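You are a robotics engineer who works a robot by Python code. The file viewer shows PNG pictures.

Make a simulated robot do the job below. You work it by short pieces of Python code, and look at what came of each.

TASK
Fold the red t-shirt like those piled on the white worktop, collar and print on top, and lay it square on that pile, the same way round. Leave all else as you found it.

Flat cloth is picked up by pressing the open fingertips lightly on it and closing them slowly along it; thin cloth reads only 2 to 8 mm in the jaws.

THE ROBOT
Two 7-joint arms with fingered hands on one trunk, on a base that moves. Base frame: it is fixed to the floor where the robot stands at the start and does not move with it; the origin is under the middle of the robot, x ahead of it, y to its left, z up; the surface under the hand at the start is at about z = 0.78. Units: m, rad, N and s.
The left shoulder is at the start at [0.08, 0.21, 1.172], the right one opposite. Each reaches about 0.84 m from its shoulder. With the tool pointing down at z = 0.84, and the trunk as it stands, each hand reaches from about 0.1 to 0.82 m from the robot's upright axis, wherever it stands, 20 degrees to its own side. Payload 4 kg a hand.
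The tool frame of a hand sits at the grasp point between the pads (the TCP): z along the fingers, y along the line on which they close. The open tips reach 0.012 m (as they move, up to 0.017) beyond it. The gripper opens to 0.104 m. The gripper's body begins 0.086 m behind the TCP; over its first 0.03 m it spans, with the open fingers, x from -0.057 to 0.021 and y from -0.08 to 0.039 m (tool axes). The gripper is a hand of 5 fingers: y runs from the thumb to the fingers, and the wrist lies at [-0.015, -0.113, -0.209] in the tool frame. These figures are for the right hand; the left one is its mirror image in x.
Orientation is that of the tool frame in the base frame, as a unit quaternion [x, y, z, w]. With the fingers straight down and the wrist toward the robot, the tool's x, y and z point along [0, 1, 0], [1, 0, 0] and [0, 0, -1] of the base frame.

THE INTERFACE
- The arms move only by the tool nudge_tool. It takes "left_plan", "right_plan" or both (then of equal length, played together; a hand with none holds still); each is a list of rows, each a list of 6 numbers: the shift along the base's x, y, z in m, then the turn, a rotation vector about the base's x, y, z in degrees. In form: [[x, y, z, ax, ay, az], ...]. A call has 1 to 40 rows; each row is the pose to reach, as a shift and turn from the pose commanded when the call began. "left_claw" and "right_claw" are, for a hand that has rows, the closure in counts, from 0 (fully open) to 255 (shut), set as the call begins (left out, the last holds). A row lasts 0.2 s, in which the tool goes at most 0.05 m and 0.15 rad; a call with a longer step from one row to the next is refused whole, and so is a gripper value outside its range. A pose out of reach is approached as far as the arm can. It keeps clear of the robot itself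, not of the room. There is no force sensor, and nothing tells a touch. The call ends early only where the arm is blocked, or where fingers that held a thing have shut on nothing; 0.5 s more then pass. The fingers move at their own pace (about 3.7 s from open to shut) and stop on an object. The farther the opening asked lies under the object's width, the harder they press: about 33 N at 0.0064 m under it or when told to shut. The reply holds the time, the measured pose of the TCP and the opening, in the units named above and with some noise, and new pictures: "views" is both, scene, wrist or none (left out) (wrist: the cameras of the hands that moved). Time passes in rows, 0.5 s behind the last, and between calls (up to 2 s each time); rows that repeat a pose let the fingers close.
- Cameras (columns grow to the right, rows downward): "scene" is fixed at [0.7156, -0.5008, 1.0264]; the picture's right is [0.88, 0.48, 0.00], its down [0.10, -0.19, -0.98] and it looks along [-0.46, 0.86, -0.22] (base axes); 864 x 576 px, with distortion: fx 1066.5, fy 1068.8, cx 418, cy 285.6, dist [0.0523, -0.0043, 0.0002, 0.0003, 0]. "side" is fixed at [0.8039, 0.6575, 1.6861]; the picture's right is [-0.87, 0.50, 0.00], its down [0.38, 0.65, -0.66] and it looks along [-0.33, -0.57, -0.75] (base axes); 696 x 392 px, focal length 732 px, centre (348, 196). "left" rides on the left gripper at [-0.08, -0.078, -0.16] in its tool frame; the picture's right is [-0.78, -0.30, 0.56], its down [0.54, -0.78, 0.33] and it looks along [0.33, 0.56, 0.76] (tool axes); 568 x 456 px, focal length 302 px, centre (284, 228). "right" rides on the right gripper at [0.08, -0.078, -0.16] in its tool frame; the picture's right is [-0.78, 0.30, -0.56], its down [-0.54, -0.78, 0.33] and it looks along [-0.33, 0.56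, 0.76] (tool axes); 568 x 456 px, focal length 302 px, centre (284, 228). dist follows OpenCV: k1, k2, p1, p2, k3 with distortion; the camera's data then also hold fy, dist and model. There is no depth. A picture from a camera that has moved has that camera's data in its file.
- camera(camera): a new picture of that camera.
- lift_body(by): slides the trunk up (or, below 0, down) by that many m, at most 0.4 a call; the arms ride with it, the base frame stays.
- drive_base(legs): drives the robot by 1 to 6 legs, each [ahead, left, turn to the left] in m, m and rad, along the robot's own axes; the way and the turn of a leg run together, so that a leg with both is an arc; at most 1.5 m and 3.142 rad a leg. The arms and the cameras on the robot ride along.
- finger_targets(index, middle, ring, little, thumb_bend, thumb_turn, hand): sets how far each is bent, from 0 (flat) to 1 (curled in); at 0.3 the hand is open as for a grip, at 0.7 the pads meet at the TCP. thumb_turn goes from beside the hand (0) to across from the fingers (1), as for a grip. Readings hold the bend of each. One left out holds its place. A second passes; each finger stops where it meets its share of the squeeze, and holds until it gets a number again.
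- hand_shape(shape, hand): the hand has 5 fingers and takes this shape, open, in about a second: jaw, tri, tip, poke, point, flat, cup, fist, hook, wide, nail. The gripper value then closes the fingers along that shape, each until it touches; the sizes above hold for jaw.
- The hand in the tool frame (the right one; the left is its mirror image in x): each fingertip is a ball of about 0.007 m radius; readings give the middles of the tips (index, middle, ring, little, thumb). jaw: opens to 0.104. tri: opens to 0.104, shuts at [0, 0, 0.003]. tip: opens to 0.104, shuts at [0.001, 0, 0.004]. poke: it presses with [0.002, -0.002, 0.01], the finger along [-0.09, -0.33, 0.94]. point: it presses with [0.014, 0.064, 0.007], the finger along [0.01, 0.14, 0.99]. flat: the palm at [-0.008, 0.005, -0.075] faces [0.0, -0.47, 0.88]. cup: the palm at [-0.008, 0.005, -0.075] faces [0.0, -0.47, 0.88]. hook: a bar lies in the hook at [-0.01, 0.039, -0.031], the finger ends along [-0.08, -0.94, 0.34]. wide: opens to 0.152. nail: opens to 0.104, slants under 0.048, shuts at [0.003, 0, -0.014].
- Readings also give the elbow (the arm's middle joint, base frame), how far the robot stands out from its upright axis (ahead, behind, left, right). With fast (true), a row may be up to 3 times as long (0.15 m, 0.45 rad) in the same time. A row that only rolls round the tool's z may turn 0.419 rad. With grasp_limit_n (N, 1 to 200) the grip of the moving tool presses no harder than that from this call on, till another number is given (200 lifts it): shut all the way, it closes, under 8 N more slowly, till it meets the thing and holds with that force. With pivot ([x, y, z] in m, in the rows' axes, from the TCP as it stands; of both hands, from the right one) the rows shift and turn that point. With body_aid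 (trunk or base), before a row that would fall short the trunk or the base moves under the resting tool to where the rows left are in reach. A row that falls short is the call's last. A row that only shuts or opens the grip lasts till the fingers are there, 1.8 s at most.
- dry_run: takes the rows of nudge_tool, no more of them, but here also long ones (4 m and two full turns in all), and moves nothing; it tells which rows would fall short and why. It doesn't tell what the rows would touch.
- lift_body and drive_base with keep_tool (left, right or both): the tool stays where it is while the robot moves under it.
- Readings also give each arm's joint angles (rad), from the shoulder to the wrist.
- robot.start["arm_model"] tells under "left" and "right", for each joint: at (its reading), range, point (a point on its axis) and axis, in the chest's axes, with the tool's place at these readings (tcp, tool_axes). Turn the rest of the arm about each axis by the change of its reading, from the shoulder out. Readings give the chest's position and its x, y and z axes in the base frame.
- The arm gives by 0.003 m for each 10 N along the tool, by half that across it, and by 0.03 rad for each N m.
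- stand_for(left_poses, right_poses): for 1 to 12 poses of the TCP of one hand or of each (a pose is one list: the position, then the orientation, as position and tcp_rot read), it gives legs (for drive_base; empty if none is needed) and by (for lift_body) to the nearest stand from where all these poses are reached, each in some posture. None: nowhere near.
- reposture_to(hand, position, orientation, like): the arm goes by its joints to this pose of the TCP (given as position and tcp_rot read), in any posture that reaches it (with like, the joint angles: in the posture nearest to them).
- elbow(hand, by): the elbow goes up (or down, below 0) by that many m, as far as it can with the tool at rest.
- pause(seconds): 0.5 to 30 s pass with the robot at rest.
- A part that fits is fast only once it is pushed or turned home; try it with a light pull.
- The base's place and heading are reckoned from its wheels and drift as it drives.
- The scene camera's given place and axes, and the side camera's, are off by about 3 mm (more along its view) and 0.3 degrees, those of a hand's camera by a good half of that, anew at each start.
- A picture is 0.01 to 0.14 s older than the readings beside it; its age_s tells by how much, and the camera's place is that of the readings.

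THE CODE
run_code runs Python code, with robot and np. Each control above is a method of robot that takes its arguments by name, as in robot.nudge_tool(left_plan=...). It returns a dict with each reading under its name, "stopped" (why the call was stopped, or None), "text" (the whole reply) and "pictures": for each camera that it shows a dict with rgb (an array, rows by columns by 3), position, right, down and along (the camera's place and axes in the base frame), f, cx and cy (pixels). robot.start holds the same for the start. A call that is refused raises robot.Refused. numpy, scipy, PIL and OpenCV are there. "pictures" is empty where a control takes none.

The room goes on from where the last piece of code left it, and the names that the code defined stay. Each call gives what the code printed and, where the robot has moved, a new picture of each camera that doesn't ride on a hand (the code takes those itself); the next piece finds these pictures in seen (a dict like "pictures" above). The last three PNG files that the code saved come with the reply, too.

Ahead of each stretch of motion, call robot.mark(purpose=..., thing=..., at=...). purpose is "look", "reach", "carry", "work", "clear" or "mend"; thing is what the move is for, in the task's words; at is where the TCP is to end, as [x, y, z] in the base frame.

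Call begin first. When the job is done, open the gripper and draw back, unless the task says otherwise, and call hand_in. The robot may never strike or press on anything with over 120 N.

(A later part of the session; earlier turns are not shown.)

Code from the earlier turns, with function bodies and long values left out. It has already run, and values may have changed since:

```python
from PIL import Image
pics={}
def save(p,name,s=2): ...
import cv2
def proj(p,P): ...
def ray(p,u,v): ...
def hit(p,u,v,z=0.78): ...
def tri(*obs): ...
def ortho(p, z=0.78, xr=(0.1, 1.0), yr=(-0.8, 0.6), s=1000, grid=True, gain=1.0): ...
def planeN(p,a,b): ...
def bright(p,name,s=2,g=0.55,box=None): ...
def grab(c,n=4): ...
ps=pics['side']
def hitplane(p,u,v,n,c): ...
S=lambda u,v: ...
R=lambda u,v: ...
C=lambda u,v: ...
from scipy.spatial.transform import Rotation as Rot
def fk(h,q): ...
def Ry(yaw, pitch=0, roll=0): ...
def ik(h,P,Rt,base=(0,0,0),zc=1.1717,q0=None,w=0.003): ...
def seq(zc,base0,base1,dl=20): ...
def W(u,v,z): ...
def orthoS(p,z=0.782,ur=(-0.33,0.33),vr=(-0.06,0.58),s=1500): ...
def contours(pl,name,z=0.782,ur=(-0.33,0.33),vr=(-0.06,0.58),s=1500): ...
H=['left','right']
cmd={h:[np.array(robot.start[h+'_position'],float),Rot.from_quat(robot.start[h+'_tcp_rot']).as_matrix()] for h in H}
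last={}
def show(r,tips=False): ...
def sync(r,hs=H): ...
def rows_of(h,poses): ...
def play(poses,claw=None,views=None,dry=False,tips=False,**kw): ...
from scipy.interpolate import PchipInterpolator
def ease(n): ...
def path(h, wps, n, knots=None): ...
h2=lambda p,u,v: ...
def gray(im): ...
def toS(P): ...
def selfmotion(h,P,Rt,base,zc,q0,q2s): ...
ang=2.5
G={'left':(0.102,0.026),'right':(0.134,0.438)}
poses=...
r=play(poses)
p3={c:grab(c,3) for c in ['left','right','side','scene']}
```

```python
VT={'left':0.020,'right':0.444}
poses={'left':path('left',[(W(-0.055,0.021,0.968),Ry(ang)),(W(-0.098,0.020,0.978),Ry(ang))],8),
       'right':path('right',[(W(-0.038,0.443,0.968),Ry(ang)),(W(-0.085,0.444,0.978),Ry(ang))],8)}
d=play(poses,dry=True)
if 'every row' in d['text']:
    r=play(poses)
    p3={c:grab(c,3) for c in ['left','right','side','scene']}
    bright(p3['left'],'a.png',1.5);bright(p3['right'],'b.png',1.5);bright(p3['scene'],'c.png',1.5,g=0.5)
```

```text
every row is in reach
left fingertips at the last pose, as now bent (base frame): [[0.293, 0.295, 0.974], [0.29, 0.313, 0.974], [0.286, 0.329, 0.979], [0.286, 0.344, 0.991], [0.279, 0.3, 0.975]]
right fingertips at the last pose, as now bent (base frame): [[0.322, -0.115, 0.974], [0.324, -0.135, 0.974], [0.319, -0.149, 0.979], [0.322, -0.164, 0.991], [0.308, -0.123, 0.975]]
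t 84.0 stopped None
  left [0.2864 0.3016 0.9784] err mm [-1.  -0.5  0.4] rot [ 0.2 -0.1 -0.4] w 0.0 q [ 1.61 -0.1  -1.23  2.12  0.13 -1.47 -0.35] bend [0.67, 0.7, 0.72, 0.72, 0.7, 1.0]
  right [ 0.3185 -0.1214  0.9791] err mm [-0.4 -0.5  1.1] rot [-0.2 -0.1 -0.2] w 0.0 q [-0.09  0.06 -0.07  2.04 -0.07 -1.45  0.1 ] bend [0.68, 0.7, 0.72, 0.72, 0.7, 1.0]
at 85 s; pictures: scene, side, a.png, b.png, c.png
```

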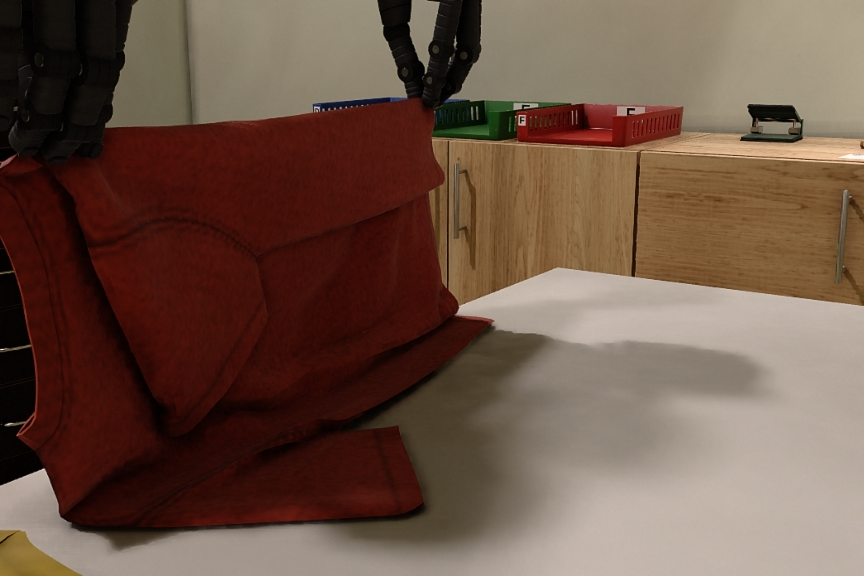

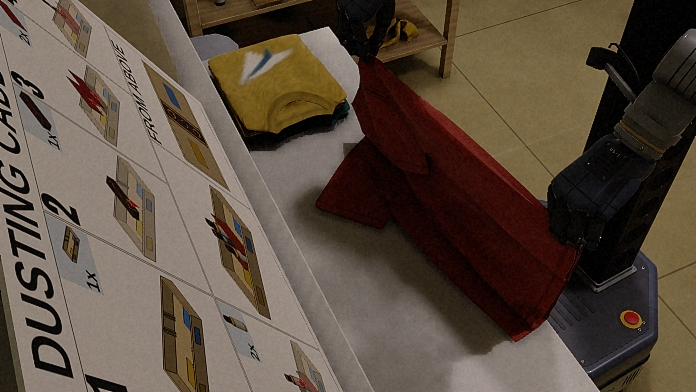

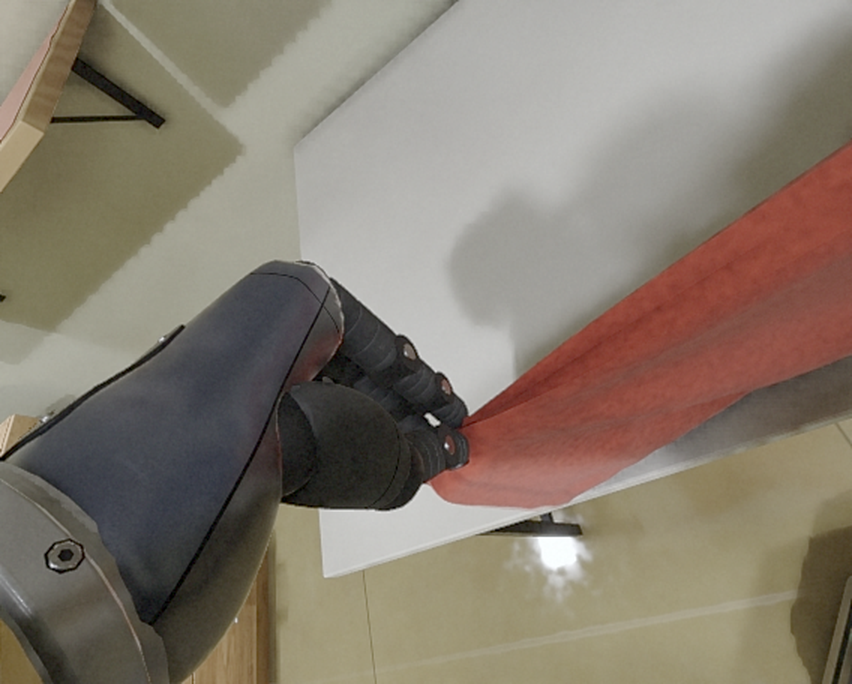

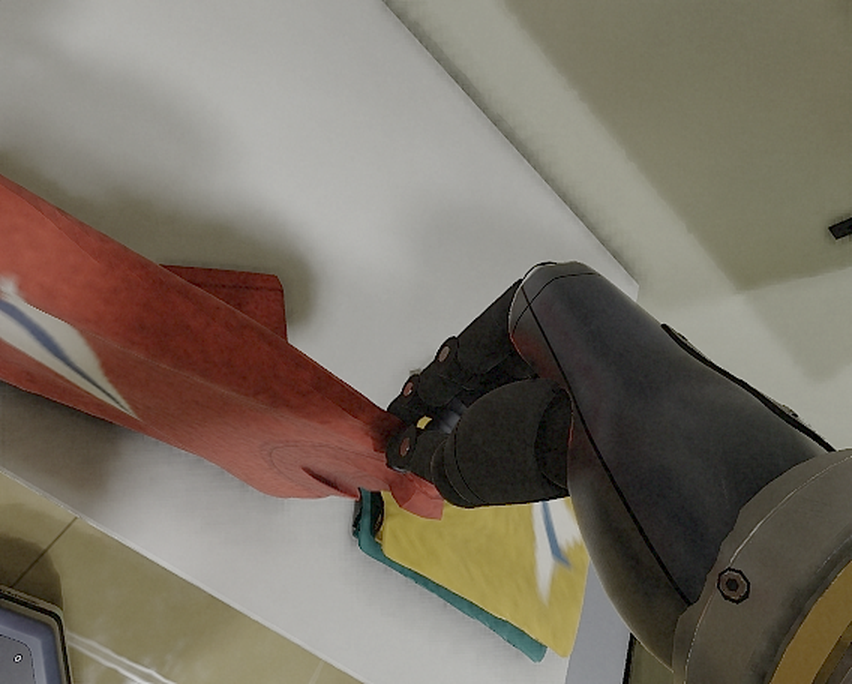

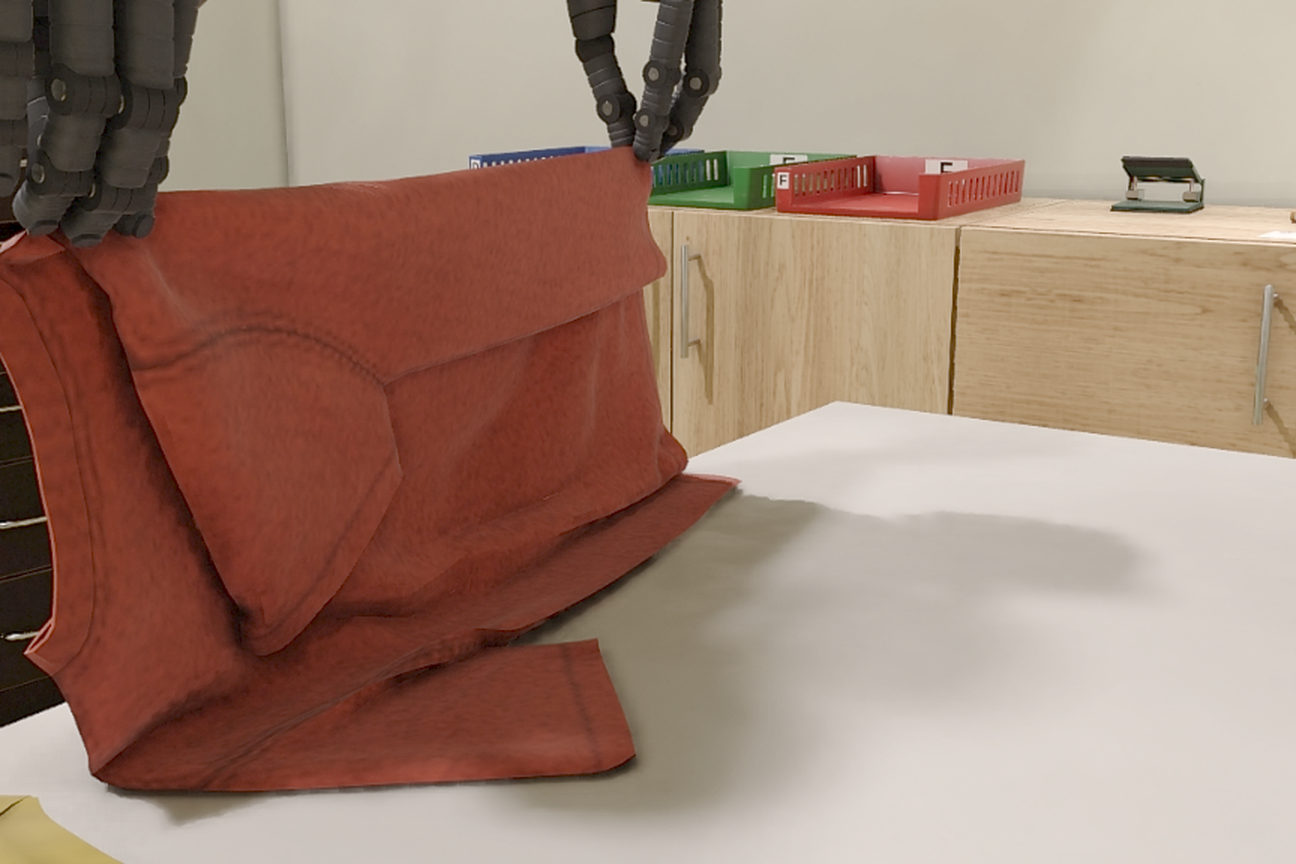

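```python
kn=[0,0.1,0.3,0.55,0.7,0.87,1]
poses={'left':path('left',[(W(u,0.020,z),Ry(ang,p)) for u,z,p in [(-0.092,0.957,4),(-0.055,0.927,10),(-0.005,0.88,17),(0.022,0.85,23),(0.058,0.82,25),(0.086,0.804,22)]],22,knots=kn),
       'right':path('right',[(W(u,0.444,z),Ry(ang,p)) for u,z,p in [(-0.078,0.957,4),(-0.04,0.927,9),(0.012,0.88,12),(0.042,0.85,14),(0.073,0.82,15),(0.097,0.804,15)]],22,knots=kn)}
d=play(poses,dry=True)
if 'every row' in d['text']:
    r=play(poses)
    p3={c:grab(c,3) for c in ['left','right','side','scene']}
    bright(p3['left'],'a.png',1.5);bright(p3['right'],'b.png',1.5);contours([p3['side'],p3['left'],p3['right']],'c.png',0.795,ur=(-0.2,0.22))
```

```text
every row is in reach
left fingertips at the last pose, as now bent (base frame): [[0.475, 0.303, 0.798], [0.471, 0.321, 0.799], [0.47, 0.337, 0.805], [0.475, 0.352, 0.816], [0.462, 0.308, 0.804]]
right fingertips at the last pose, as now bent (base frame): [[0.502, -0.107, 0.799], [0.504, -0.127, 0.799], [0.501, -0.141, 0.805], [0.507, -0.156, 0.816], [0.489, -0.115, 0.804]]
t 89.6 stopped None
  left [0.4708 0.3099 0.8041] err mm [-0.5 -0.3  0.1] rot [-0.  -0.1 -0. ] w 0.0 q [ 0.45  0.85 -0.93  0.61  0.65 -1.01  0.1 ] bend [0.67, 0.7, 0.72, 0.72, 0.7, 1.0]
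  right [ 0.5003 -0.1134  0.8048] err mm [-0.4 -0.4  0.8] rot [-0.1 -0.1 -0. ] w 0.0 q [-0.09  0.74 -0.04  0.61 -0.   -0.96  0.08] bend [0.69, 0.7, 0.72, 0.72, 0.7, 1.0]
at 90 s; pictures: scene, side, a.png, b.png, c.png
```

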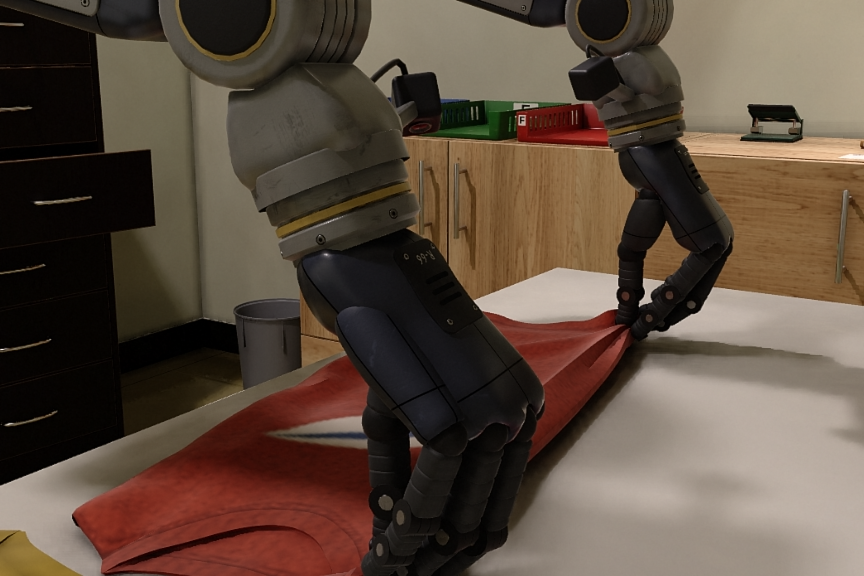

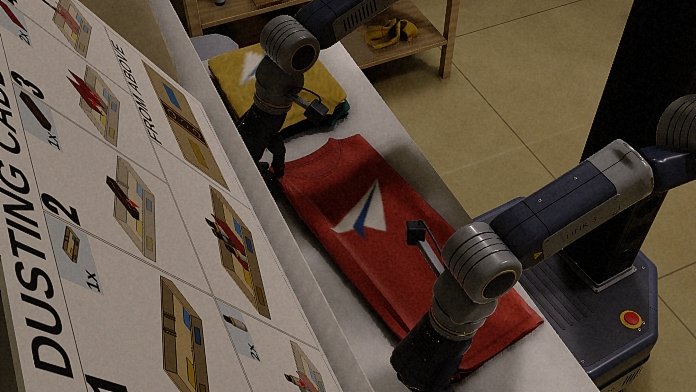

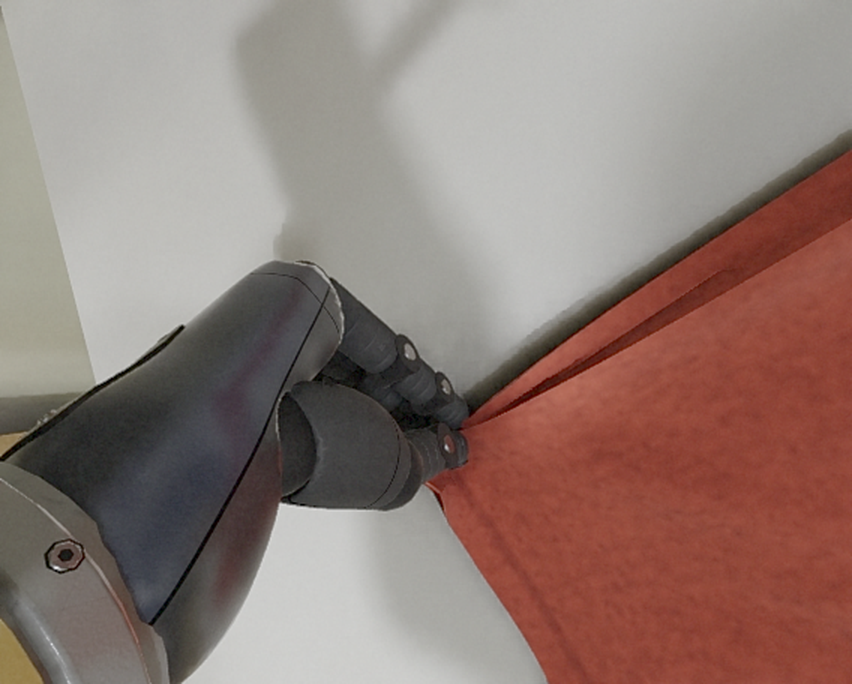

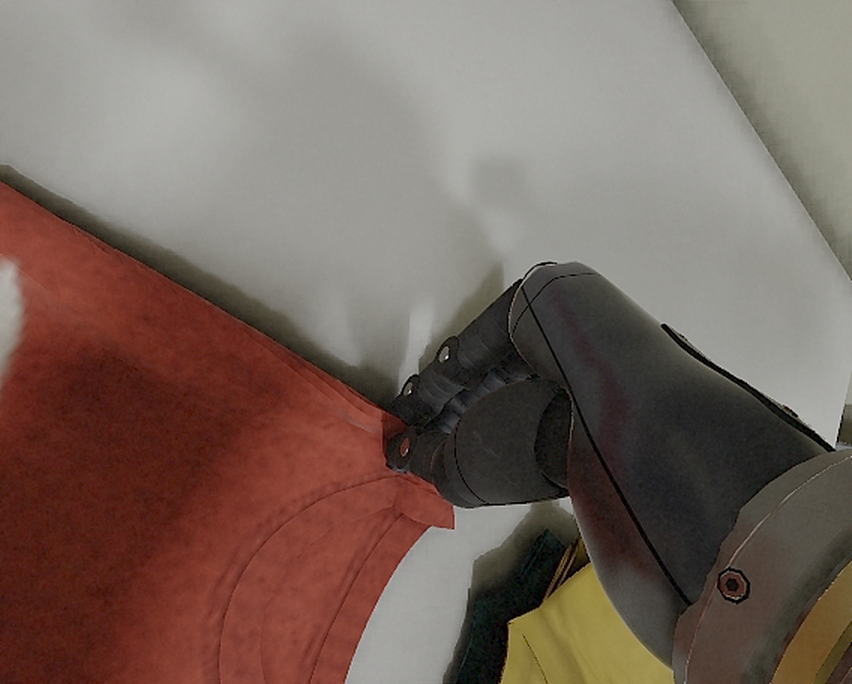

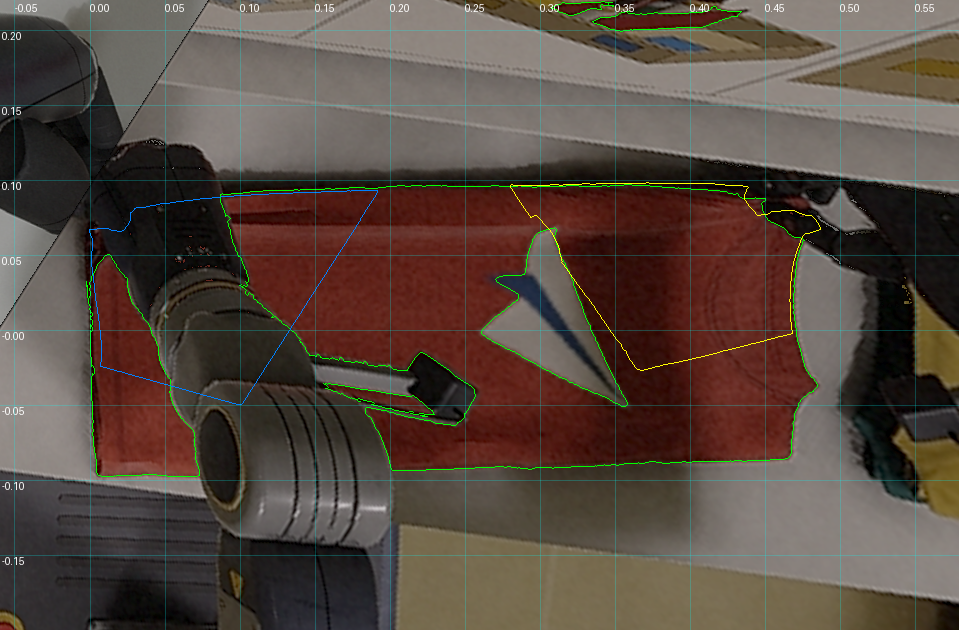

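```python
# left camera pose of the picture that showed the table's foot
Pt=W(-0.098,0.020,0.978);Rt=Ry(ang)
def camat(h,P,Rm):
    sx=-1 if h=='left' else 1
    ref=pics[h]; Rr=Rot.from_quat(robot.start[h+'_tcp_rot']).as_matrix(); Pr=np.array(robot.start[h+'_position'])
    T=Rm@Rr.T
    return dict(position=P+T@(ref['position']-Pr),right=T@ref['right'],down=T@ref['down'],along=T@ref['along'],f=ref['f'],cx=ref['cx'],cy=ref['cy'])
c=camat('left',Pt,Rt); X=hit(c,582/1.5,528/1.5,0.03); print('foot',X,X@[0.996,-0.087,0])
c=camat('left',W(-0.197,0.022,0.805)*0+np.array([0.3062,0.3044,0.8057]),Ry(4.7,-30))
for z in (0.3,0.4,0.5): print('lower shelf',hit(c,772/2,878/2,z),hit(c,1130/2,846/2,z))
print('base outline',[hit(ps,u,v,0.2)[:2].round(2).tolist() for u,v in [(520,197),(475,218),(655,265),(657,345),(610,385)]])
def pair(c,th,half,dl,pitch=0):
    l=np.array([-np.sin(np.radians(th)),np.cos(np.radians(th)),0])*half
    Rp=Rot.from_rotvec(np.radians(pitch)*l/half).as_matrix()
    return {'left':(np.array(c)+l,Rp@Ry(th-dl)),'right':(np.array(c)-l,Rp@Ry(th+dl))}
def evalseq(steps,ql,qr,verbose=True):
    worst=9
    for c,th,b,zc in steps:
        pp=pair(c,th,0.076,22)
        ql,el,pl,ml=ik('left',*pp['left'],b,zc,ql); qr,er,pr,mr=ik('right',*pp['right'],b,zc,qr)
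        pm=max((pl[5]@[0.996,-0.087,0]),(pr[5]@[0.996,-0.087,0]))
        if verbose: print(' th %4d L e%.3f m%.2f'%(th,el,ml),ql.round(1),pl[3].round(2),' R e%.3f m%.2f'%(er,mr),qr.round(1),pr[3].round(2),'p %.2f'%pm)
    return ql,qr
ql=np.array(last['r']['left_joint angles']);qr=np.array(last['r']['right_joint angles'])
for b0,b1 in [((-0.05,-0.08,35),(-0.08,-0.25,-35)),((-0.05,-0.15,45),(-0.07,-0.2,-45))]:
    print(b0,b1); bm=tuple((np.array(b0)+b1)/2)
    evalseq([((0.398,0.095,0.9),50,b0,1.32),((0.398,0.095,0.79),92.5,b0,1.32),((0.39,0.09,1.06),92.5,b0,1.32),((0.39,0.05,1.08),65,b0,1.32),((0.37,0.05,1.08),35,b0,1.32),
     ((0.38,-0.2,1.08),-35,b1,1.32),((0.39,-0.2,1.08),-65,b1,1.32),((0.4,-0.17,1.06),-92.5,b1,1.32),((0.39,-0.3,0.95),-92.5,b1,1.32),((0.388,-0.44,0.84),-92.5,b1,1.32)],ql,qr)
```

```text
foot [0.33597634 0.51413292 0.03      ] 0.28990286522805364
lower shelf [0.43557885 0.4870586  0.3       ] [0.40475707 0.21234762 0.3       ]
lower shelf [0.39100399 0.44151386 0.4       ] [0.36527413 0.21218656 0.4       ]
lower shelf [0.34642913 0.39596911 0.5       ] [0.32579118 0.21202551 0.5       ]
base outline [[-0.26, -0.24], [-0.11, -0.25], [-0.4, 0.1], [-0.24, 0.27], [-0.08, 0.29]]
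(-0.05, -0.08, 35) (-0.08, -0.25, -35)
 th   50 L e0.000 m0.69 [ 0.1  0.4 -1.   1.5 -0.2 -1.3  0.9] [-0.04  0.21  1.04]  R e0.000 m0.67 [ 0.2  0.2 -0.1  1.6  0.5 -1.3 -0.8] [ 0.18 -0.19  1.02] p 0.44
 th   92 L e0.000 m0.50 [-0.6  0.5 -0.6  0.9 -0.3 -1.5  1.9] [0.02 0.15 1.05]  R e0.000 m0.63 [ 0.2  0.6 -0.2  0.7  0.8 -1.3 -1.7] [ 0.28 -0.15  1.07] p 0.53
 th   92 L e0.000 m0.13 [-1.4  0.7  0.6  1.5 -1.1 -1.9  1. ] [ 0.02 -0.01  1.09]  R e0.000 m0.50 [ 0.7  1.1 -1.   1.3  1.4 -1.5 -0.9] [ 0.39 -0.25  1.16] p 0.52
 th   65 L e0.000 m0.28 [-1.4  0.7  0.6  1.7 -0.9 -1.7  0.5] [ 0.01 -0.01  1.08]  R e0.000 m0.69 [ 1.1  1.1 -1.3  1.8  1.4 -1.3 -0.4] [ 0.36 -0.35  1.18] p 0.47
 th   35 L e0.000 m0.33 [-1.3  0.6  0.7  1.9 -0.5 -1.7 -0.1] [0.02 0.02 1.07]  R e0.000 m0.41 [ 1.3  1.1 -1.5  2.2  1.  -1.3  0.4] [ 0.33 -0.4   1.19] p 0.37
 th  -35 L e0.000 m0.03 [ 1.3  0.5 -0.5  2.   0.9 -2.  -0.6] [ 0.19 -0.03  1.05]  R e0.000 m0.46 [-0.4  1.4 -1.5  1.5  0.8 -1.5  1.5] [ 0.15 -0.54  1.28] p 0.38
 th  -65 L e0.000 m0.33 [ 1.5  1.  -1.1  1.7  1.5 -1.7 -0.9] [0.24 0.08 1.14]  R e0.000 m0.27 [-0.7  1.6 -1.7  1.2  1.1 -1.7  2. ] [ 0.16 -0.46  1.33] p 0.47
 th  -92 L e0.000 m0.40 [ 1.4  1.3 -1.4  1.4  1.9 -1.6 -1.4] [0.29 0.09 1.22]  R e0.000 m0.15 [-1.2  1.5 -1.7  0.4  1.1 -1.9  2.2] [ 0.13 -0.33  1.3 ] p 0.54
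 th  -92 L e0.000 m0.68 [ 1.1  1.  -1.4  1.3  1.6 -1.3 -1.3] [0.32 0.01 1.16]  R e0.000 m0.29 [-0.7  1.3 -1.8  1.   1.  -1.7  2.4] [ 0.16 -0.46  1.25] p 0.54
 th  -92 L e0.000 m0.68 [ 0.5  0.9 -1.2  0.7  1.5 -1.1 -1.5] [ 0.33 -0.13  1.13]  R e0.000 m0.44 [-0.3  0.9 -1.6  1.   0.5 -1.6  2.2] [ 0.09 -0.56  1.14] p 0.55
(-0.05, -0.15, 45) (-0.07, -0.2, -45)
 th   50 L e0.000 m0.82 [ 0.   0.5 -1.   1.4  0.  -1.2  0.8] [-0.06  0.17  1.06]  R e0.000 m0.71 [ 0.2  0.2  0.   1.6  0.4 -1.3 -0.7] [ 0.19 -0.22  1.02] p 0.44
 th   92 L e0.000 m0.63 [-0.5  0.6 -0.8  0.9 -0.3 -1.4  1.7] [-0.    0.1   1.06]  R e0.000 m0.62 [ 0.3  0.6 -0.1  0.7  0.8 -1.2 -1.6] [ 0.29 -0.17  1.07] p 0.53
 th   92 L e0.000 m0.18 [-1.2  0.7  0.4  1.5 -0.9 -1.8  0.9] [ 0.02 -0.03  1.09]  R e0.000 m0.50 [ 0.8  1.  -1.   1.3  1.4 -1.5 -0.9] [ 0.4  -0.25  1.15] p 0.52
 th   65 L e0.000 m0.34 [-1.3  0.7  0.6  1.7 -0.8 -1.7  0.4] [ 0.02 -0.05  1.09]  R e0.000 m0.67 [ 1.2  1.1 -1.2  1.8  1.3 -1.3 -0.3] [ 0.39 -0.36  1.17] p 0.47
 th   35 L e0.000 m0.37 [-1.1  0.7  0.7  1.7 -0.4 -1.6 -0.3] [ 0.03 -0.02  1.09]  R e0.000 m0.41 [ 1.3  1.1 -1.5  2.2  0.9 -1.3  0.5] [ 0.38 -0.4   1.19] p 0.37
 th  -35 L e0.000 m0.03 [ 1.6  0.5 -0.6  2.1  1.  -2.  -0.6] [ 0.2  -0.01  1.04]  R e0.000 m0.53 [-0.4  1.4 -1.5  1.5  0.8 -1.5  1.3] [ 0.1  -0.53  1.26] p 0.38
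 th  -65 L e0.000 m0.21 [ 1.6  0.8 -0.9  1.8  1.4 -1.8 -0.8] [0.26 0.06 1.11]  R e0.000 m0.31 [-0.7  1.6 -1.7  1.3  1.  -1.7  1.9] [ 0.13 -0.45  1.32] p 0.47
 th  -92 L e0.000 m0.27 [ 1.6  1.2 -1.3  1.5  1.8 -1.6 -1.3] [0.31 0.1  1.2 ]  R e0.000 m0.18 [-1.1  1.5 -1.7  0.7  1.2 -1.8  2.2] [ 0.13 -0.32  1.31] p 0.54
 th  -92 L e0.000 m0.58 [ 1.3  1.  -1.4  1.4  1.6 -1.3 -1.2] [0.34 0.03 1.15]  R e0.000 m0.33 [-0.7  1.3 -1.8  1.   1.  -1.7  2.3] [ 0.12 -0.45  1.25] p 0.54
 th  -92 L e0.000 m0.79 [ 0.7  0.8 -1.2  0.8  1.5 -1.1 -1.4] [ 0.35 -0.11  1.12]  R e0.000 m0.53 [-0.3  0.9 -1.6  1.   0.4 -1.5  2. ] [ 0.05 -0.52  1.14] p 0.55
at 90 s; pictures: none, as the robot has not moved
```

```python
def camgap(poses):
    g=[]
    for (Pl,Rl),(Pr,Rr) in zip(poses['left'],poses['right']):
        g.append(np.linalg.norm((Pl+Rl@[-0.08,-0.078,-0.16])-(Pr+Rr@[0.08,-0.078,-0.16])))
    return np.round(min(g),3)
DL=23
cm=W(0.003,0.232,0.93)
pp=pair(cm,50,0.085,DL)
robot.mark(purpose='reach',thing='red t-shirt, both edges at half its length',at=W(0.078,0.232,0.80).tolist())
poses={}
for h in H:
    P0,R0h=cmd[h]; pt={'left':22,'right':15}[h]
    a=[(P0+np.array([-0.0003*(i+1),0,0.0014*(i+1)]),R0h) for i in range(5)]
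    sv=cmd[h]; cmd[h]=[a[-1][0],a[-1][1]]
    a+=path(h,[(P0+np.array([-0.005,0,0.045]),Ry(ang+(3 if h=='left' else 8),pt*0.8)),pp[h]],17,knots=[0,0.2,1])
    cmd[h]=sv; poses[h]=a
print(camgap(poses))
d=play(poses,dry=True)
if 'every row' in d['text']:
    r=play(poses,claw=130); print(r['left_elbow'],r['right_elbow'])
    p6={c:grab(c,4) for c in ['left','right','side','scene']}
    bright(p6['left'],'a.png',1.5);bright(p6['right'],'b.png',1.5);contours([p6['side'],p6['left'],p6['right']],'c.png',0.795,ur=(-0.2,0.22))
```

```text
0.084
every row is in reach
left fingertips at the last pose, as now bent (base frame): [[0.34, 0.145, 0.926], [0.33, 0.16, 0.925], [0.32, 0.173, 0.931], [0.314, 0.187, 0.943], [0.326, 0.146, 0.927]]
right fingertips at the last pose, as now bent (base frame): [[0.457, 0.045, 0.926], [0.477, 0.04, 0.926], [0.489, 0.032, 0.931], [0.504, 0.029, 0.943], [0.46, 0.03, 0.927]]
t 94.7 stopped None
  left [0.3317 0.1488 0.931 ] err mm [-0.8 -0.6  1. ] rot [ 0.1  0.1 -0.5] w 0.0506 q [ 0.6   0.3  -1.26  1.8  -0.3  -1.6   1.09] bend [0.51, 0.5, 0.5, 0.51, 0.5, 1.0]
  right [0.4624 0.0399 0.9304] err mm [-0.3 -0.2  0.4] rot [ 0.1 -0.2 -0.1] w 0.0511 q [-0.15  0.77 -0.14  0.9   0.65 -1.32 -1.06] bend [0.51, 0.5, 0.51, 0.51, 0.51, 1.0]
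[0.017, 0.303, 1.032] [0.153, -0.153, 1.093]
at 95 s; pictures: scene, side, a.png, b.png, c.png
```

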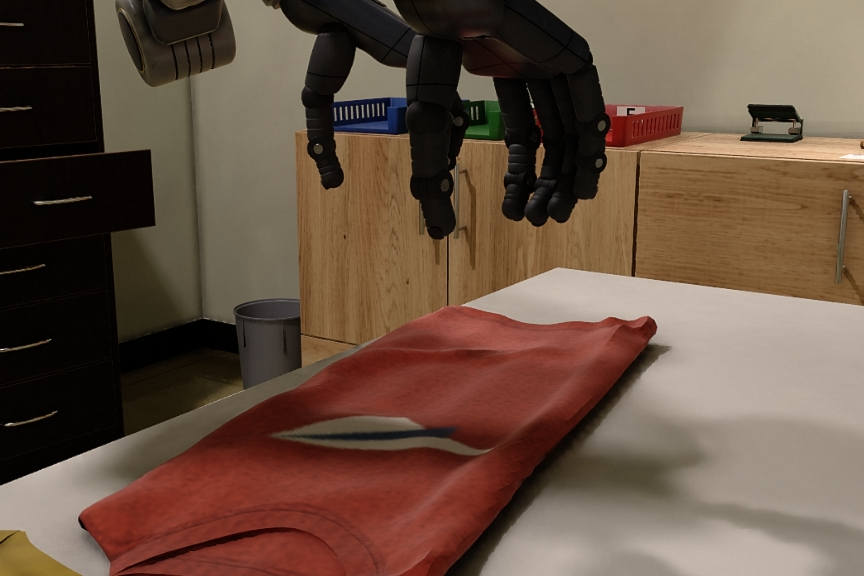

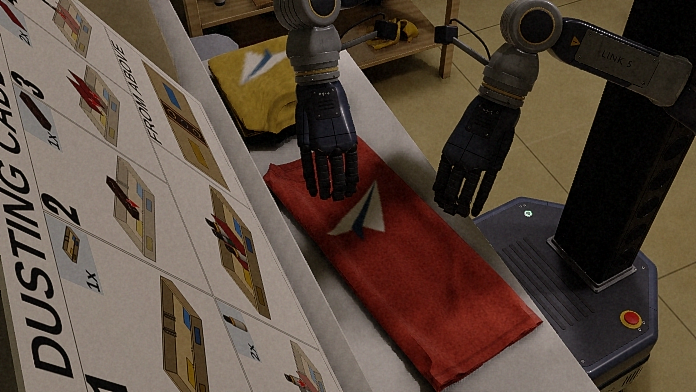

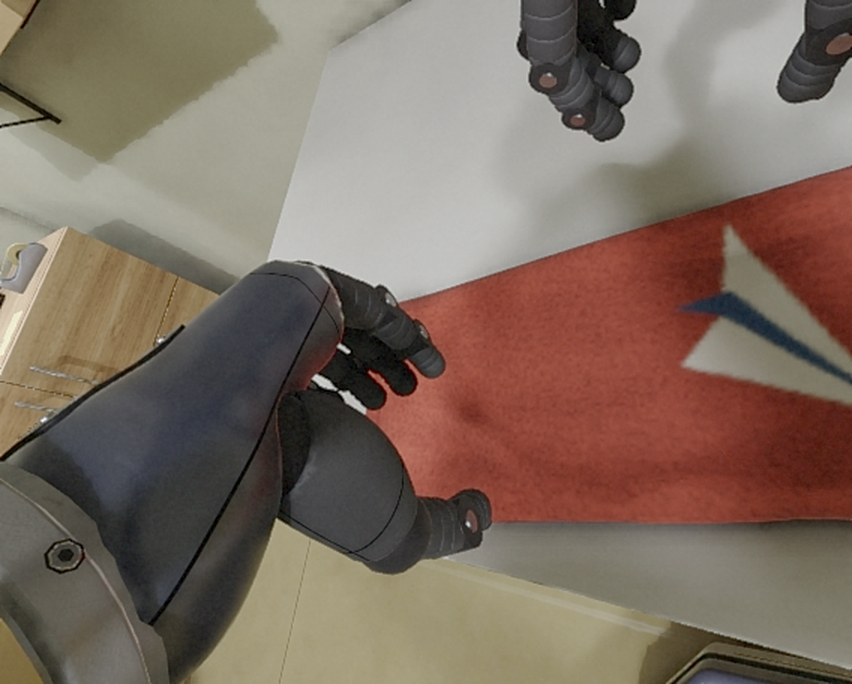

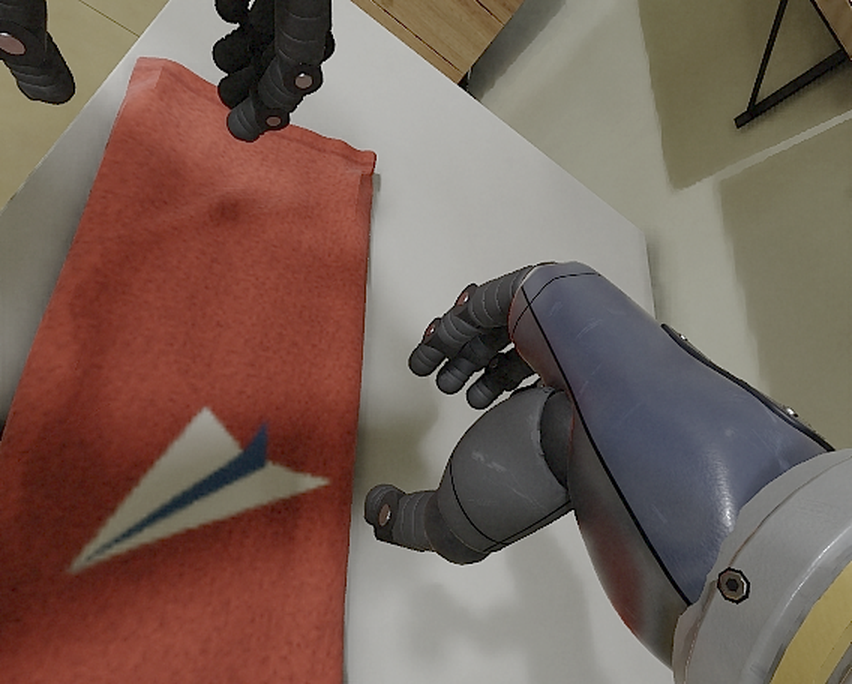

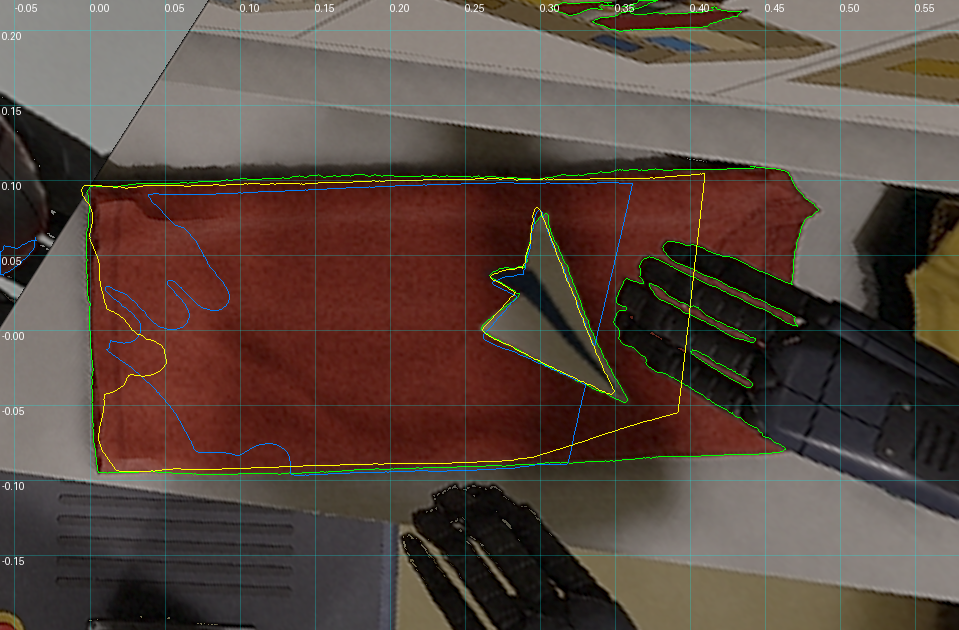

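```python
def track(keys,ql,qr,n=5,dl=20,half=0.075):
    out=[]
    for a,b in zip(keys[:-1],keys[1:]):
        ms=[9,9,0,0,0]
        for s in np.linspace(0,1,n+1)[1:]:
            bb=np.array(a[2])*(1-s)+np.array(b[2])*s; zc=a[3]*(1-s)+b[3]*s
            c=np.array(a[0])*(1-s)+np.array(b[0])*s; th=a[1]*(1-s)+b[1]*s
            pp=pair(c,th,half,dl)
            ql,el,pl,ml=ik('left',*pp['left'],bb,zc,ql,w=0.003); qr,er,pr,mr=ik('right',*pp['right'],bb,zc,qr,w=0.003)
            ms=[min(ms[0],ml),min(ms[1],mr),max(ms[2],el),max(ms[3],er),max(ms[4],pl[5]@[0.996,-0.087,0],pr[5]@[0.996,-0.087,0])]
        print('  ->',np.round(b[0],2),b[1],'m %.2f %.2f e %.3f %.3f p %.2f'%tuple(ms),ql.round(1),qr.round(1))
ql=np.array(last['r']['left_joint angles']);qr=np.array(last['r']['right_joint angles'])
b00=(-0.1235,0.031,0)
for zc,b0,b1 in [(1.38,(-0.03,-0.10,45),(-0.06,-0.22,-45)),(1.38,(-0.02,-0.14,55),(-0.05,-0.2,-55))]:
    print(zc,b0,b1)
    track([((0.398,0.095,0.93),50,b00,1.32),((0.398,0.095,0.93),50,b0,1.32),((0.398,0.095,0.79),94,b0,1.32),((0.398,0.095,0.85),94,b0,zc),((0.39,0.09,1.06),94,b0,zc),((0.39,0.03,1.08),45,b0,zc),
     ((0.39,-0.2,1.08),-45,b1,zc),((0.4,-0.17,1.06),-92.5,b1,zc),((0.39,-0.3,0.95),-92.5,b1,zc),((0.388,-0.44,0.84),-92.5,b1,zc)],ql,qr)
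```

```text
1.38 (-0.03, -0.1, 45) (-0.06, -0.22, -45)
  -> [0.4  0.1  0.93] 50 m 0.43 0.61 e 0.000 0.000 p 0.43 [-0.4  0.4 -0.6  1.5 -0.2 -1.4  0.7] [ 0.8  0.1 -0.5  1.8  0.5 -1.4 -0.7]
  -> [0.4  0.1  0.79] 94 m 0.59 0.64 e 0.000 0.000 p 0.53 [-1.   0.5 -0.1  0.9 -0.6 -1.4  1.7] [ 0.7  0.5 -0.9  0.9  1.1 -1.2 -1.5]
  -> [0.4  0.1  0.85] 94 m 0.59 0.85 e 0.000 0.000 p 0.53 [-1.   0.5 -0.   0.9 -0.6 -1.4  1.7] [ 0.8  0.6 -1.   0.9  1.2 -1.1 -1.4]
  -> [0.39 0.09 1.06] 94 m 0.21 0.73 e 0.000 0.000 p 0.53 [-1.4  0.6  0.5  1.4 -1.  -1.8  1.2] [ 1.   1.  -1.4  1.5  1.5 -1.3 -0.9]
  -> [0.39 0.03 1.08] 45 m 0.26 0.23 e 0.000 0.000 p 0.51 [-1.1  0.5  0.2  1.7 -0.4 -1.6  0.4] [ 1.6  1.3 -1.8  2.1  1.1 -0.9  0.2]
  -> [ 0.39 -0.2   1.08] -45 m 0.03 0.47 e 0.000 0.000 p 0.41 [ 1.4  0.3 -0.3  2.   0.8 -2.  -1. ] [-0.6  1.3 -1.6  1.4  0.7 -1.5  1.6]
  -> [ 0.4  -0.17  1.06] -92.5 m 0.03 0.24 e 0.000 0.000 p 0.54 [ 1.7  1.  -1.4  1.5  1.7 -1.6 -1.4] [-1.2  1.4 -1.6  0.5  1.  -1.8  2.2]
  -> [ 0.39 -0.3   0.95] -92.5 m 0.21 0.26 e 0.000 0.000 p 0.54 [ 1.4  0.8 -1.5  1.3  1.5 -1.3 -1.3] [-0.8  1.1 -1.6  0.9  0.7 -1.7  2.3]
  -> [ 0.39 -0.44  0.84] -92.5 m 0.60 0.36 e 0.000 0.000 p 0.55 [ 0.7  0.7 -1.   0.7  1.3 -1.  -1.5] [-0.7  0.6 -0.7  0.8 -0.2 -1.4  1.8]
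1.38 (-0.02, -0.14, 55) (-0.05, -0.2, -55)
  -> [0.4  0.1  0.93] 50 m 0.44 0.61 e 0.000 0.000 p 0.43 [-0.3  0.5 -0.7  1.4 -0.  -1.3  0.6] [ 0.8  0.  -0.3  1.9  0.4 -1.4 -0.7]
  -> [0.4  0.1  0.79] 94 m 0.67 0.63 e 0.000 0.000 p 0.53 [-0.9  0.5 -0.3  0.8 -0.5 -1.3  1.7] [ 0.8  0.4 -0.6  1.   0.9 -1.2 -1.5]
  -> [0.4  0.1  0.85] 94 m 0.67 0.78 e 0.000 0.000 p 0.53 [-1.   0.5 -0.2  0.8 -0.6 -1.3  1.6] [ 0.9  0.5 -0.9  1.   1.  -1.2 -1.4]
  -> [0.39 0.09 1.06] 94 m 0.26 0.64 e 0.000 0.000 p 0.53 [-1.3  0.6  0.3  1.4 -0.9 -1.7  1.1] [ 1.2  0.9 -1.3  1.6  1.4 -1.3 -0.8]
  -> [0.39 0.03 1.08] 45 m 0.31 0.24 e 0.000 0.000 p 0.51 [-1.   0.5  0.1  1.6 -0.3 -1.5  0.3] [ 1.   0.1 -0.4  2.2  0.5 -1.8 -0.6]
  -> [ 0.39 -0.2   1.08] -45 m 0.03 0.38 e 0.024 0.000 p 0.41 [ 1.8  0.2 -0.5  2.   0.9 -2.  -1. ] [-0.7  1.1 -1.3  1.3  0.4 -1.6  1.3]
  -> [ 0.4  -0.17  1.06] -92.5 m 0.03 0.26 e 0.029 0.000 p 0.54 [ 1.8  0.7 -1.   1.6  1.3 -2.  -1.4] [-1.3  1.4 -1.6  0.5  1.  -1.7  2.2]
  -> [ 0.39 -0.3   0.95] -92.5 m 0.07 0.28 e 0.000 0.000 p 0.54 [ 1.3  0.4 -0.7  1.4  0.9 -1.7 -1.5] [-0.9  1.1 -1.5  0.8  0.6 -1.6  2.2]
  -> [ 0.39 -0.44  0.84] -92.5 m 0.39 0.41 e 0.000 0.000 p 0.55 [ 0.9  0.5 -0.8  0.9  1.1 -1.1 -1.5] [-0.8  0.7 -0.8  0.7 -0.2 -1.3  1.8]
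at 95 s; pictures: none, as the robot has not moved
```

```python
A=(-0.03,-0.10,40);B=(-0.06,-0.21,-33)
track([((0.398,0.095,0.93),50,b00,1.32),((0.398,0.095,0.93),50,A,1.32),((0.398,0.095,0.79),94,A,1.32),((0.398,0.095,0.85),94,A,1.38),((0.39,0.09,1.06),94,A,1.38),((0.42,-0.08,1.07),0,A,1.38),
     ((0.42,-0.08,1.07),0,B,1.38),((0.4,-0.17,1.06),-92.5,B,1.38),((0.39,-0.3,0.95),-92.5,B,1.38),((0.388,-0.44,0.84),-92.5,B,1.36)],ql,qr)
def leg_to(cur,tgt):
    th0=cur[2]; dth=np.radians(tgt[2])-th0
    d=np.array([[np.cos(th0),np.sin(th0)],[-np.sin(th0),np.cos(th0)]])@(np.array(tgt[:2])-np.array(cur[:2]))
    if abs(dth)<1e-6: return [d[0],d[1],0.]
    V=np.array([[np.sin(dth),-(1-np.cos(dth))],[1-np.cos(dth),np.sin(dth)]])/dth
    a=np.linalg.solve(V,d); return [float(a[0]),float(a[1]),float(dth)]
print(leg_to(last['r']['robot x, y, heading'],A))
```

```text
-> [0.4  0.1  0.93] 50 m 0.43 0.65 e 0.000 0.000 p 0.43 [-0.3  0.3 -0.5  1.6 -0.2 -1.4  0.7] [ 0.8  0.2 -0.7  1.8  0.5 -1.4 -0.6]
  -> [0.4  0.1  0.79] 94 m 0.56 0.70 e 0.000 0.000 p 0.53 [-1.   0.4 -0.1  1.  -0.6 -1.4  1.7] [ 0.6  0.6 -0.9  0.8  1.2 -1.1 -1.5]
  -> [0.4  0.1  0.85] 94 m 0.57 0.79 e 0.000 0.000 p 0.53 [-1.   0.4  0.   1.  -0.7 -1.4  1.7] [ 0.6  0.6 -1.   0.8  1.2 -1.1 -1.5]
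  -> [0.39 0.09 1.06] 94 m 0.21 0.74 e 0.000 0.000 p 0.53 [-1.4  0.6  0.6  1.5 -1.  -1.8  1.1] [ 0.9  1.  -1.3  1.4  1.5 -1.3 -0.9]
  -> [ 0.42 -0.08  1.07] 0 m 0.28 0.18 e 0.000 0.000 p 0.50 [-0.8  0.7 -0.1  1.4  0.2 -1.4 -0.1] [ 0.8 -0.2 -0.1  2.4  0.2 -1.6 -0.3]
  -> [ 0.42 -0.08  1.07] 0 m 0.22 0.34 e 0.000 0.000 p 0.34 [ 0.8  0.1  0.3  2.1  0.5 -1.8 -0.7] [-0.6  1.  -0.9  1.1  0.4 -1.2  0.5]
  -> [ 0.4  -0.17  1.06] -92.5 m 0.12 0.19 e 0.000 0.000 p 0.54 [ 1.3  1.1 -1.4  1.4  1.7 -1.5 -1.3] [-1.   1.4 -1.8  0.7  1.2 -1.8  2.4]
  -> [ 0.39 -0.3   0.95] -92.5 m 0.61 0.24 e 0.000 0.000 p 0.54 [ 0.9  0.9 -1.4  1.2  1.5 -1.2 -1.3] [-0.5  1.1 -1.8  1.1  0.8 -1.7  2.4]
  -> [ 0.39 -0.44  0.84] -92.5 m 0.44 0.30 e 0.000 0.000 p 0.55 [ 0.2  0.8 -0.9  0.5  1.4 -1.  -1.5] [-0.4  0.4 -0.6  1.1 -0.4 -1.5  1.8]
[0.044025314548935345, -0.158260575797647, 0.6991317007977318]
at 95 s; pictures: none, as the robot has not moved
```

```python
r=robot.drive_base(legs=[leg_to(last['r']['robot x, y, heading'],A)],keep_tool='both'); show(r); print(r['robot x, y, heading'],r['left_elbow'],r['right_elbow'],r['chest position'])
p7={c:grab(c,4) for c in ['left','right','side','scene']}
contours([p7['side'],p7['left'],p7['right']],'c.png',0.795,ur=(-0.2,0.22))
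def shift(pa,pb,box):
    a=np.array(Image.fromarray(pa['rgb']).convert('L'),float)[box[1]:box[3],box[0]:box[2]];b=np.array(Image.fromarray(pb['rgb']).convert('L'),float)[box[1]:box[3],box[0]:box[2]]
    return cv2.phaseCorrelate(a,b)
print(shift(p6['side'],p7['side'],(290,80,360,200)),shift(p6['side'],p7['side'],(430,110,510,220)))
```

```text
t 100.8 stopped None
  left [0.3335 0.144  0.9313] err mm [ 1.  -5.4  1.3] rot [-0.   0.  -0.3] w 0.0506 q [ 0.26  0.5  -1.3   1.69 -0.01 -1.39  0.89] bend [0.51, 0.5, 0.5, 0.51, 0.5, 1.0]
  right [0.4639 0.0343 0.9305] err mm [ 1.2 -5.8  0.5] rot [ 0.1  0.1 -0.6] w 0.0511 q [ 0.2   0.16  0.05  1.75  0.45 -1.44 -0.76] bend [0.51, 0.5, 0.51, 0.51, 0.51, 1.0]
[-0.0243, -0.1055, 0.692] [-0.034, 0.235, 1.056] [0.193, -0.2, 1.022] [-0.0234, -0.1019, 1.3215]
((-1.1332890467976995, -0.3547010806265547), 0.8644990018629215) ((-1.336165010999565, -0.43566510303060113), 0.4578803424513016)
at 101 s; pictures: scene, side, c.png
```

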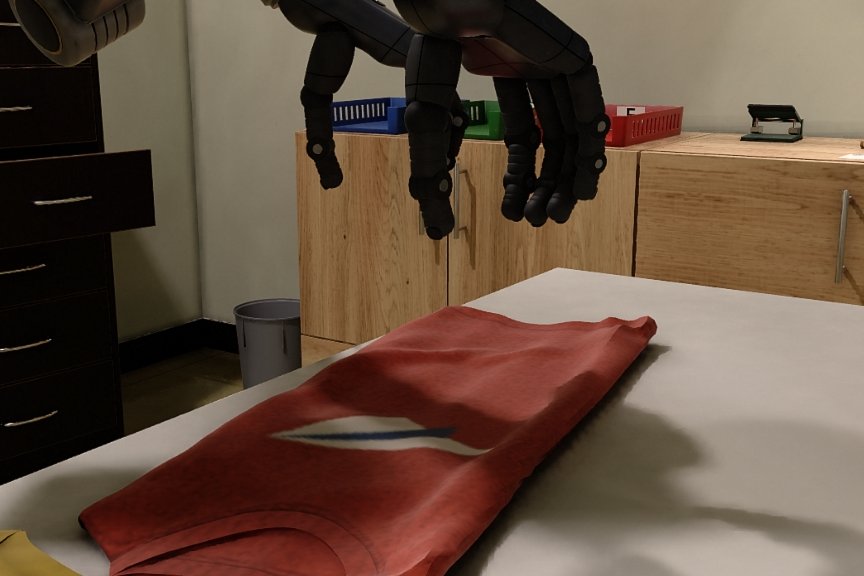

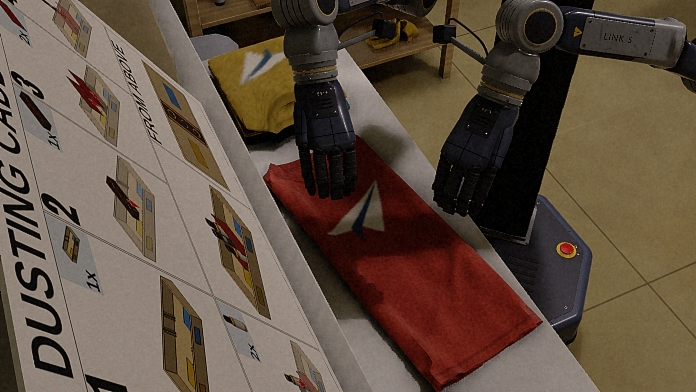

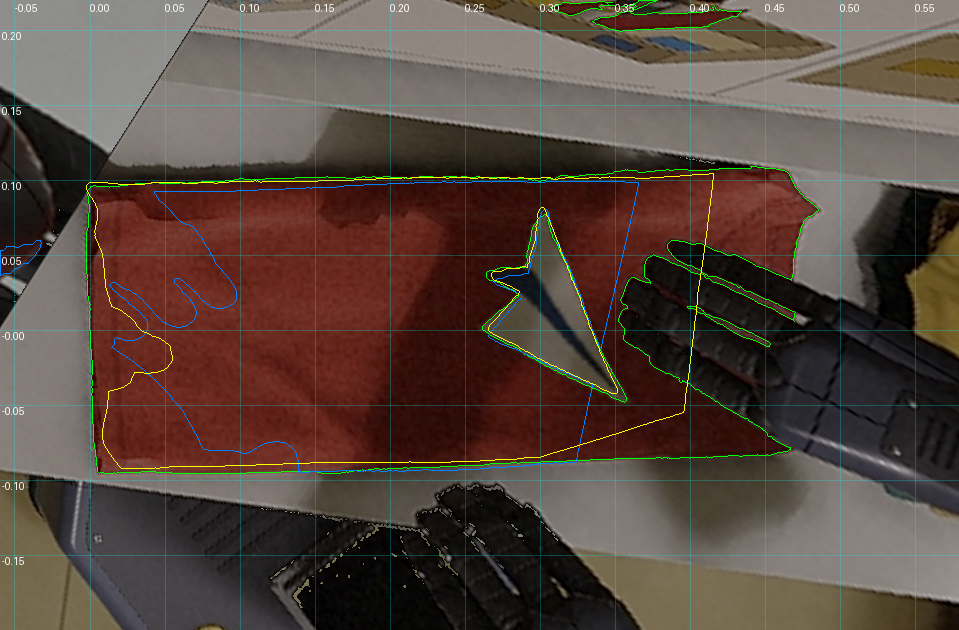

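```python
sync(r)
for h in H: cmd[h][0]=cmd[h][0]+[0.0005,0.0004,-0.0008]
DL=20; HALF=0.075; CG=W(0.005,0.233,0)[:2]
def pairpath(keys,n,knots=None):
    # keys: rows of [x,y,z,theta,half,delta,pitch]
    K=np.array(keys,float)
    if knots is None:
        d=np.linalg.norm(np.diff(K[:,:3],axis=0),axis=1)+0.25*np.abs(np.radians(np.diff(K[:,3])))+1e-6; knots=np.r_[0,np.cumsum(d)]/d.sum()
    f=PchipInterpolator(knots,K); out={'left':[],'right':[]}
    for s in ease(n):
        k=f(s); pp=pair(k[:3],k[3],k[4],k[5],k[6])
        for h in H: out[h].append(pp[h])
    return out
c0=(cmd['left'][0]+cmd['right'][0])/2
key=[*CG,0.83,94,HALF,DL,0]
poses=pairpath([[*c0,49.7,0.085,23,0],[*CG,0.865,88,0.077,20.5,0],key],12)
print(camgap(poses)); d=play(poses,dry=True)
if 'every row' in d['text']:
    r=play(poses); print(r['left_elbow'],r['right_elbow'])
    p7={c:grab(c,3) for c in ['left','right','side','scene']}
    bright(p7['left'],'a.png',1.5);bright(p7['right'],'b.png',1.5);contours([p7['left'],p7['right'],p7['side']],'c.png',0.795,ur=(-0.2,0.22))
```

```text
0.053
every row is in reach
left fingertips at the last pose, as now bent (base frame): [[0.339, 0.118, 0.827], [0.323, 0.124, 0.827], [0.307, 0.128, 0.831], [0.293, 0.133, 0.843], [0.315, 0.056, 0.828]]
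right fingertips at the last pose, as now bent (base frame): [[0.454, 0.127, 0.827], [0.47, 0.134, 0.827], [0.486, 0.14, 0.831], [0.498, 0.149, 0.843], [0.487, 0.068, 0.828]]
t 104.4 stopped None
  left [0.3248 0.089  0.831 ] err mm [-0.   0.4  1. ] rot [ 0.3 -0.   0. ] w 0.0506 q [-0.43  0.55 -1.03  1.13 -0.14 -1.68  1.92] bend [0.51, 0.5, 0.5, 0.51, 0.5, 1.0]
  right [0.4734 0.0994 0.8307] err mm [-1.   0.3  0.7] rot [-0.2  0.2  0.1] w 0.0511 q [ 0.18  0.48 -0.05  1.01  0.67 -1.43 -1.52] bend [0.51, 0.5, 0.51, 0.51, 0.51, 1.0]
[0.039, 0.1651, 1.06] [0.275, -0.156, 1.046]
at 104 s; pictures: scene, side, a.png, b.png, c.png
```

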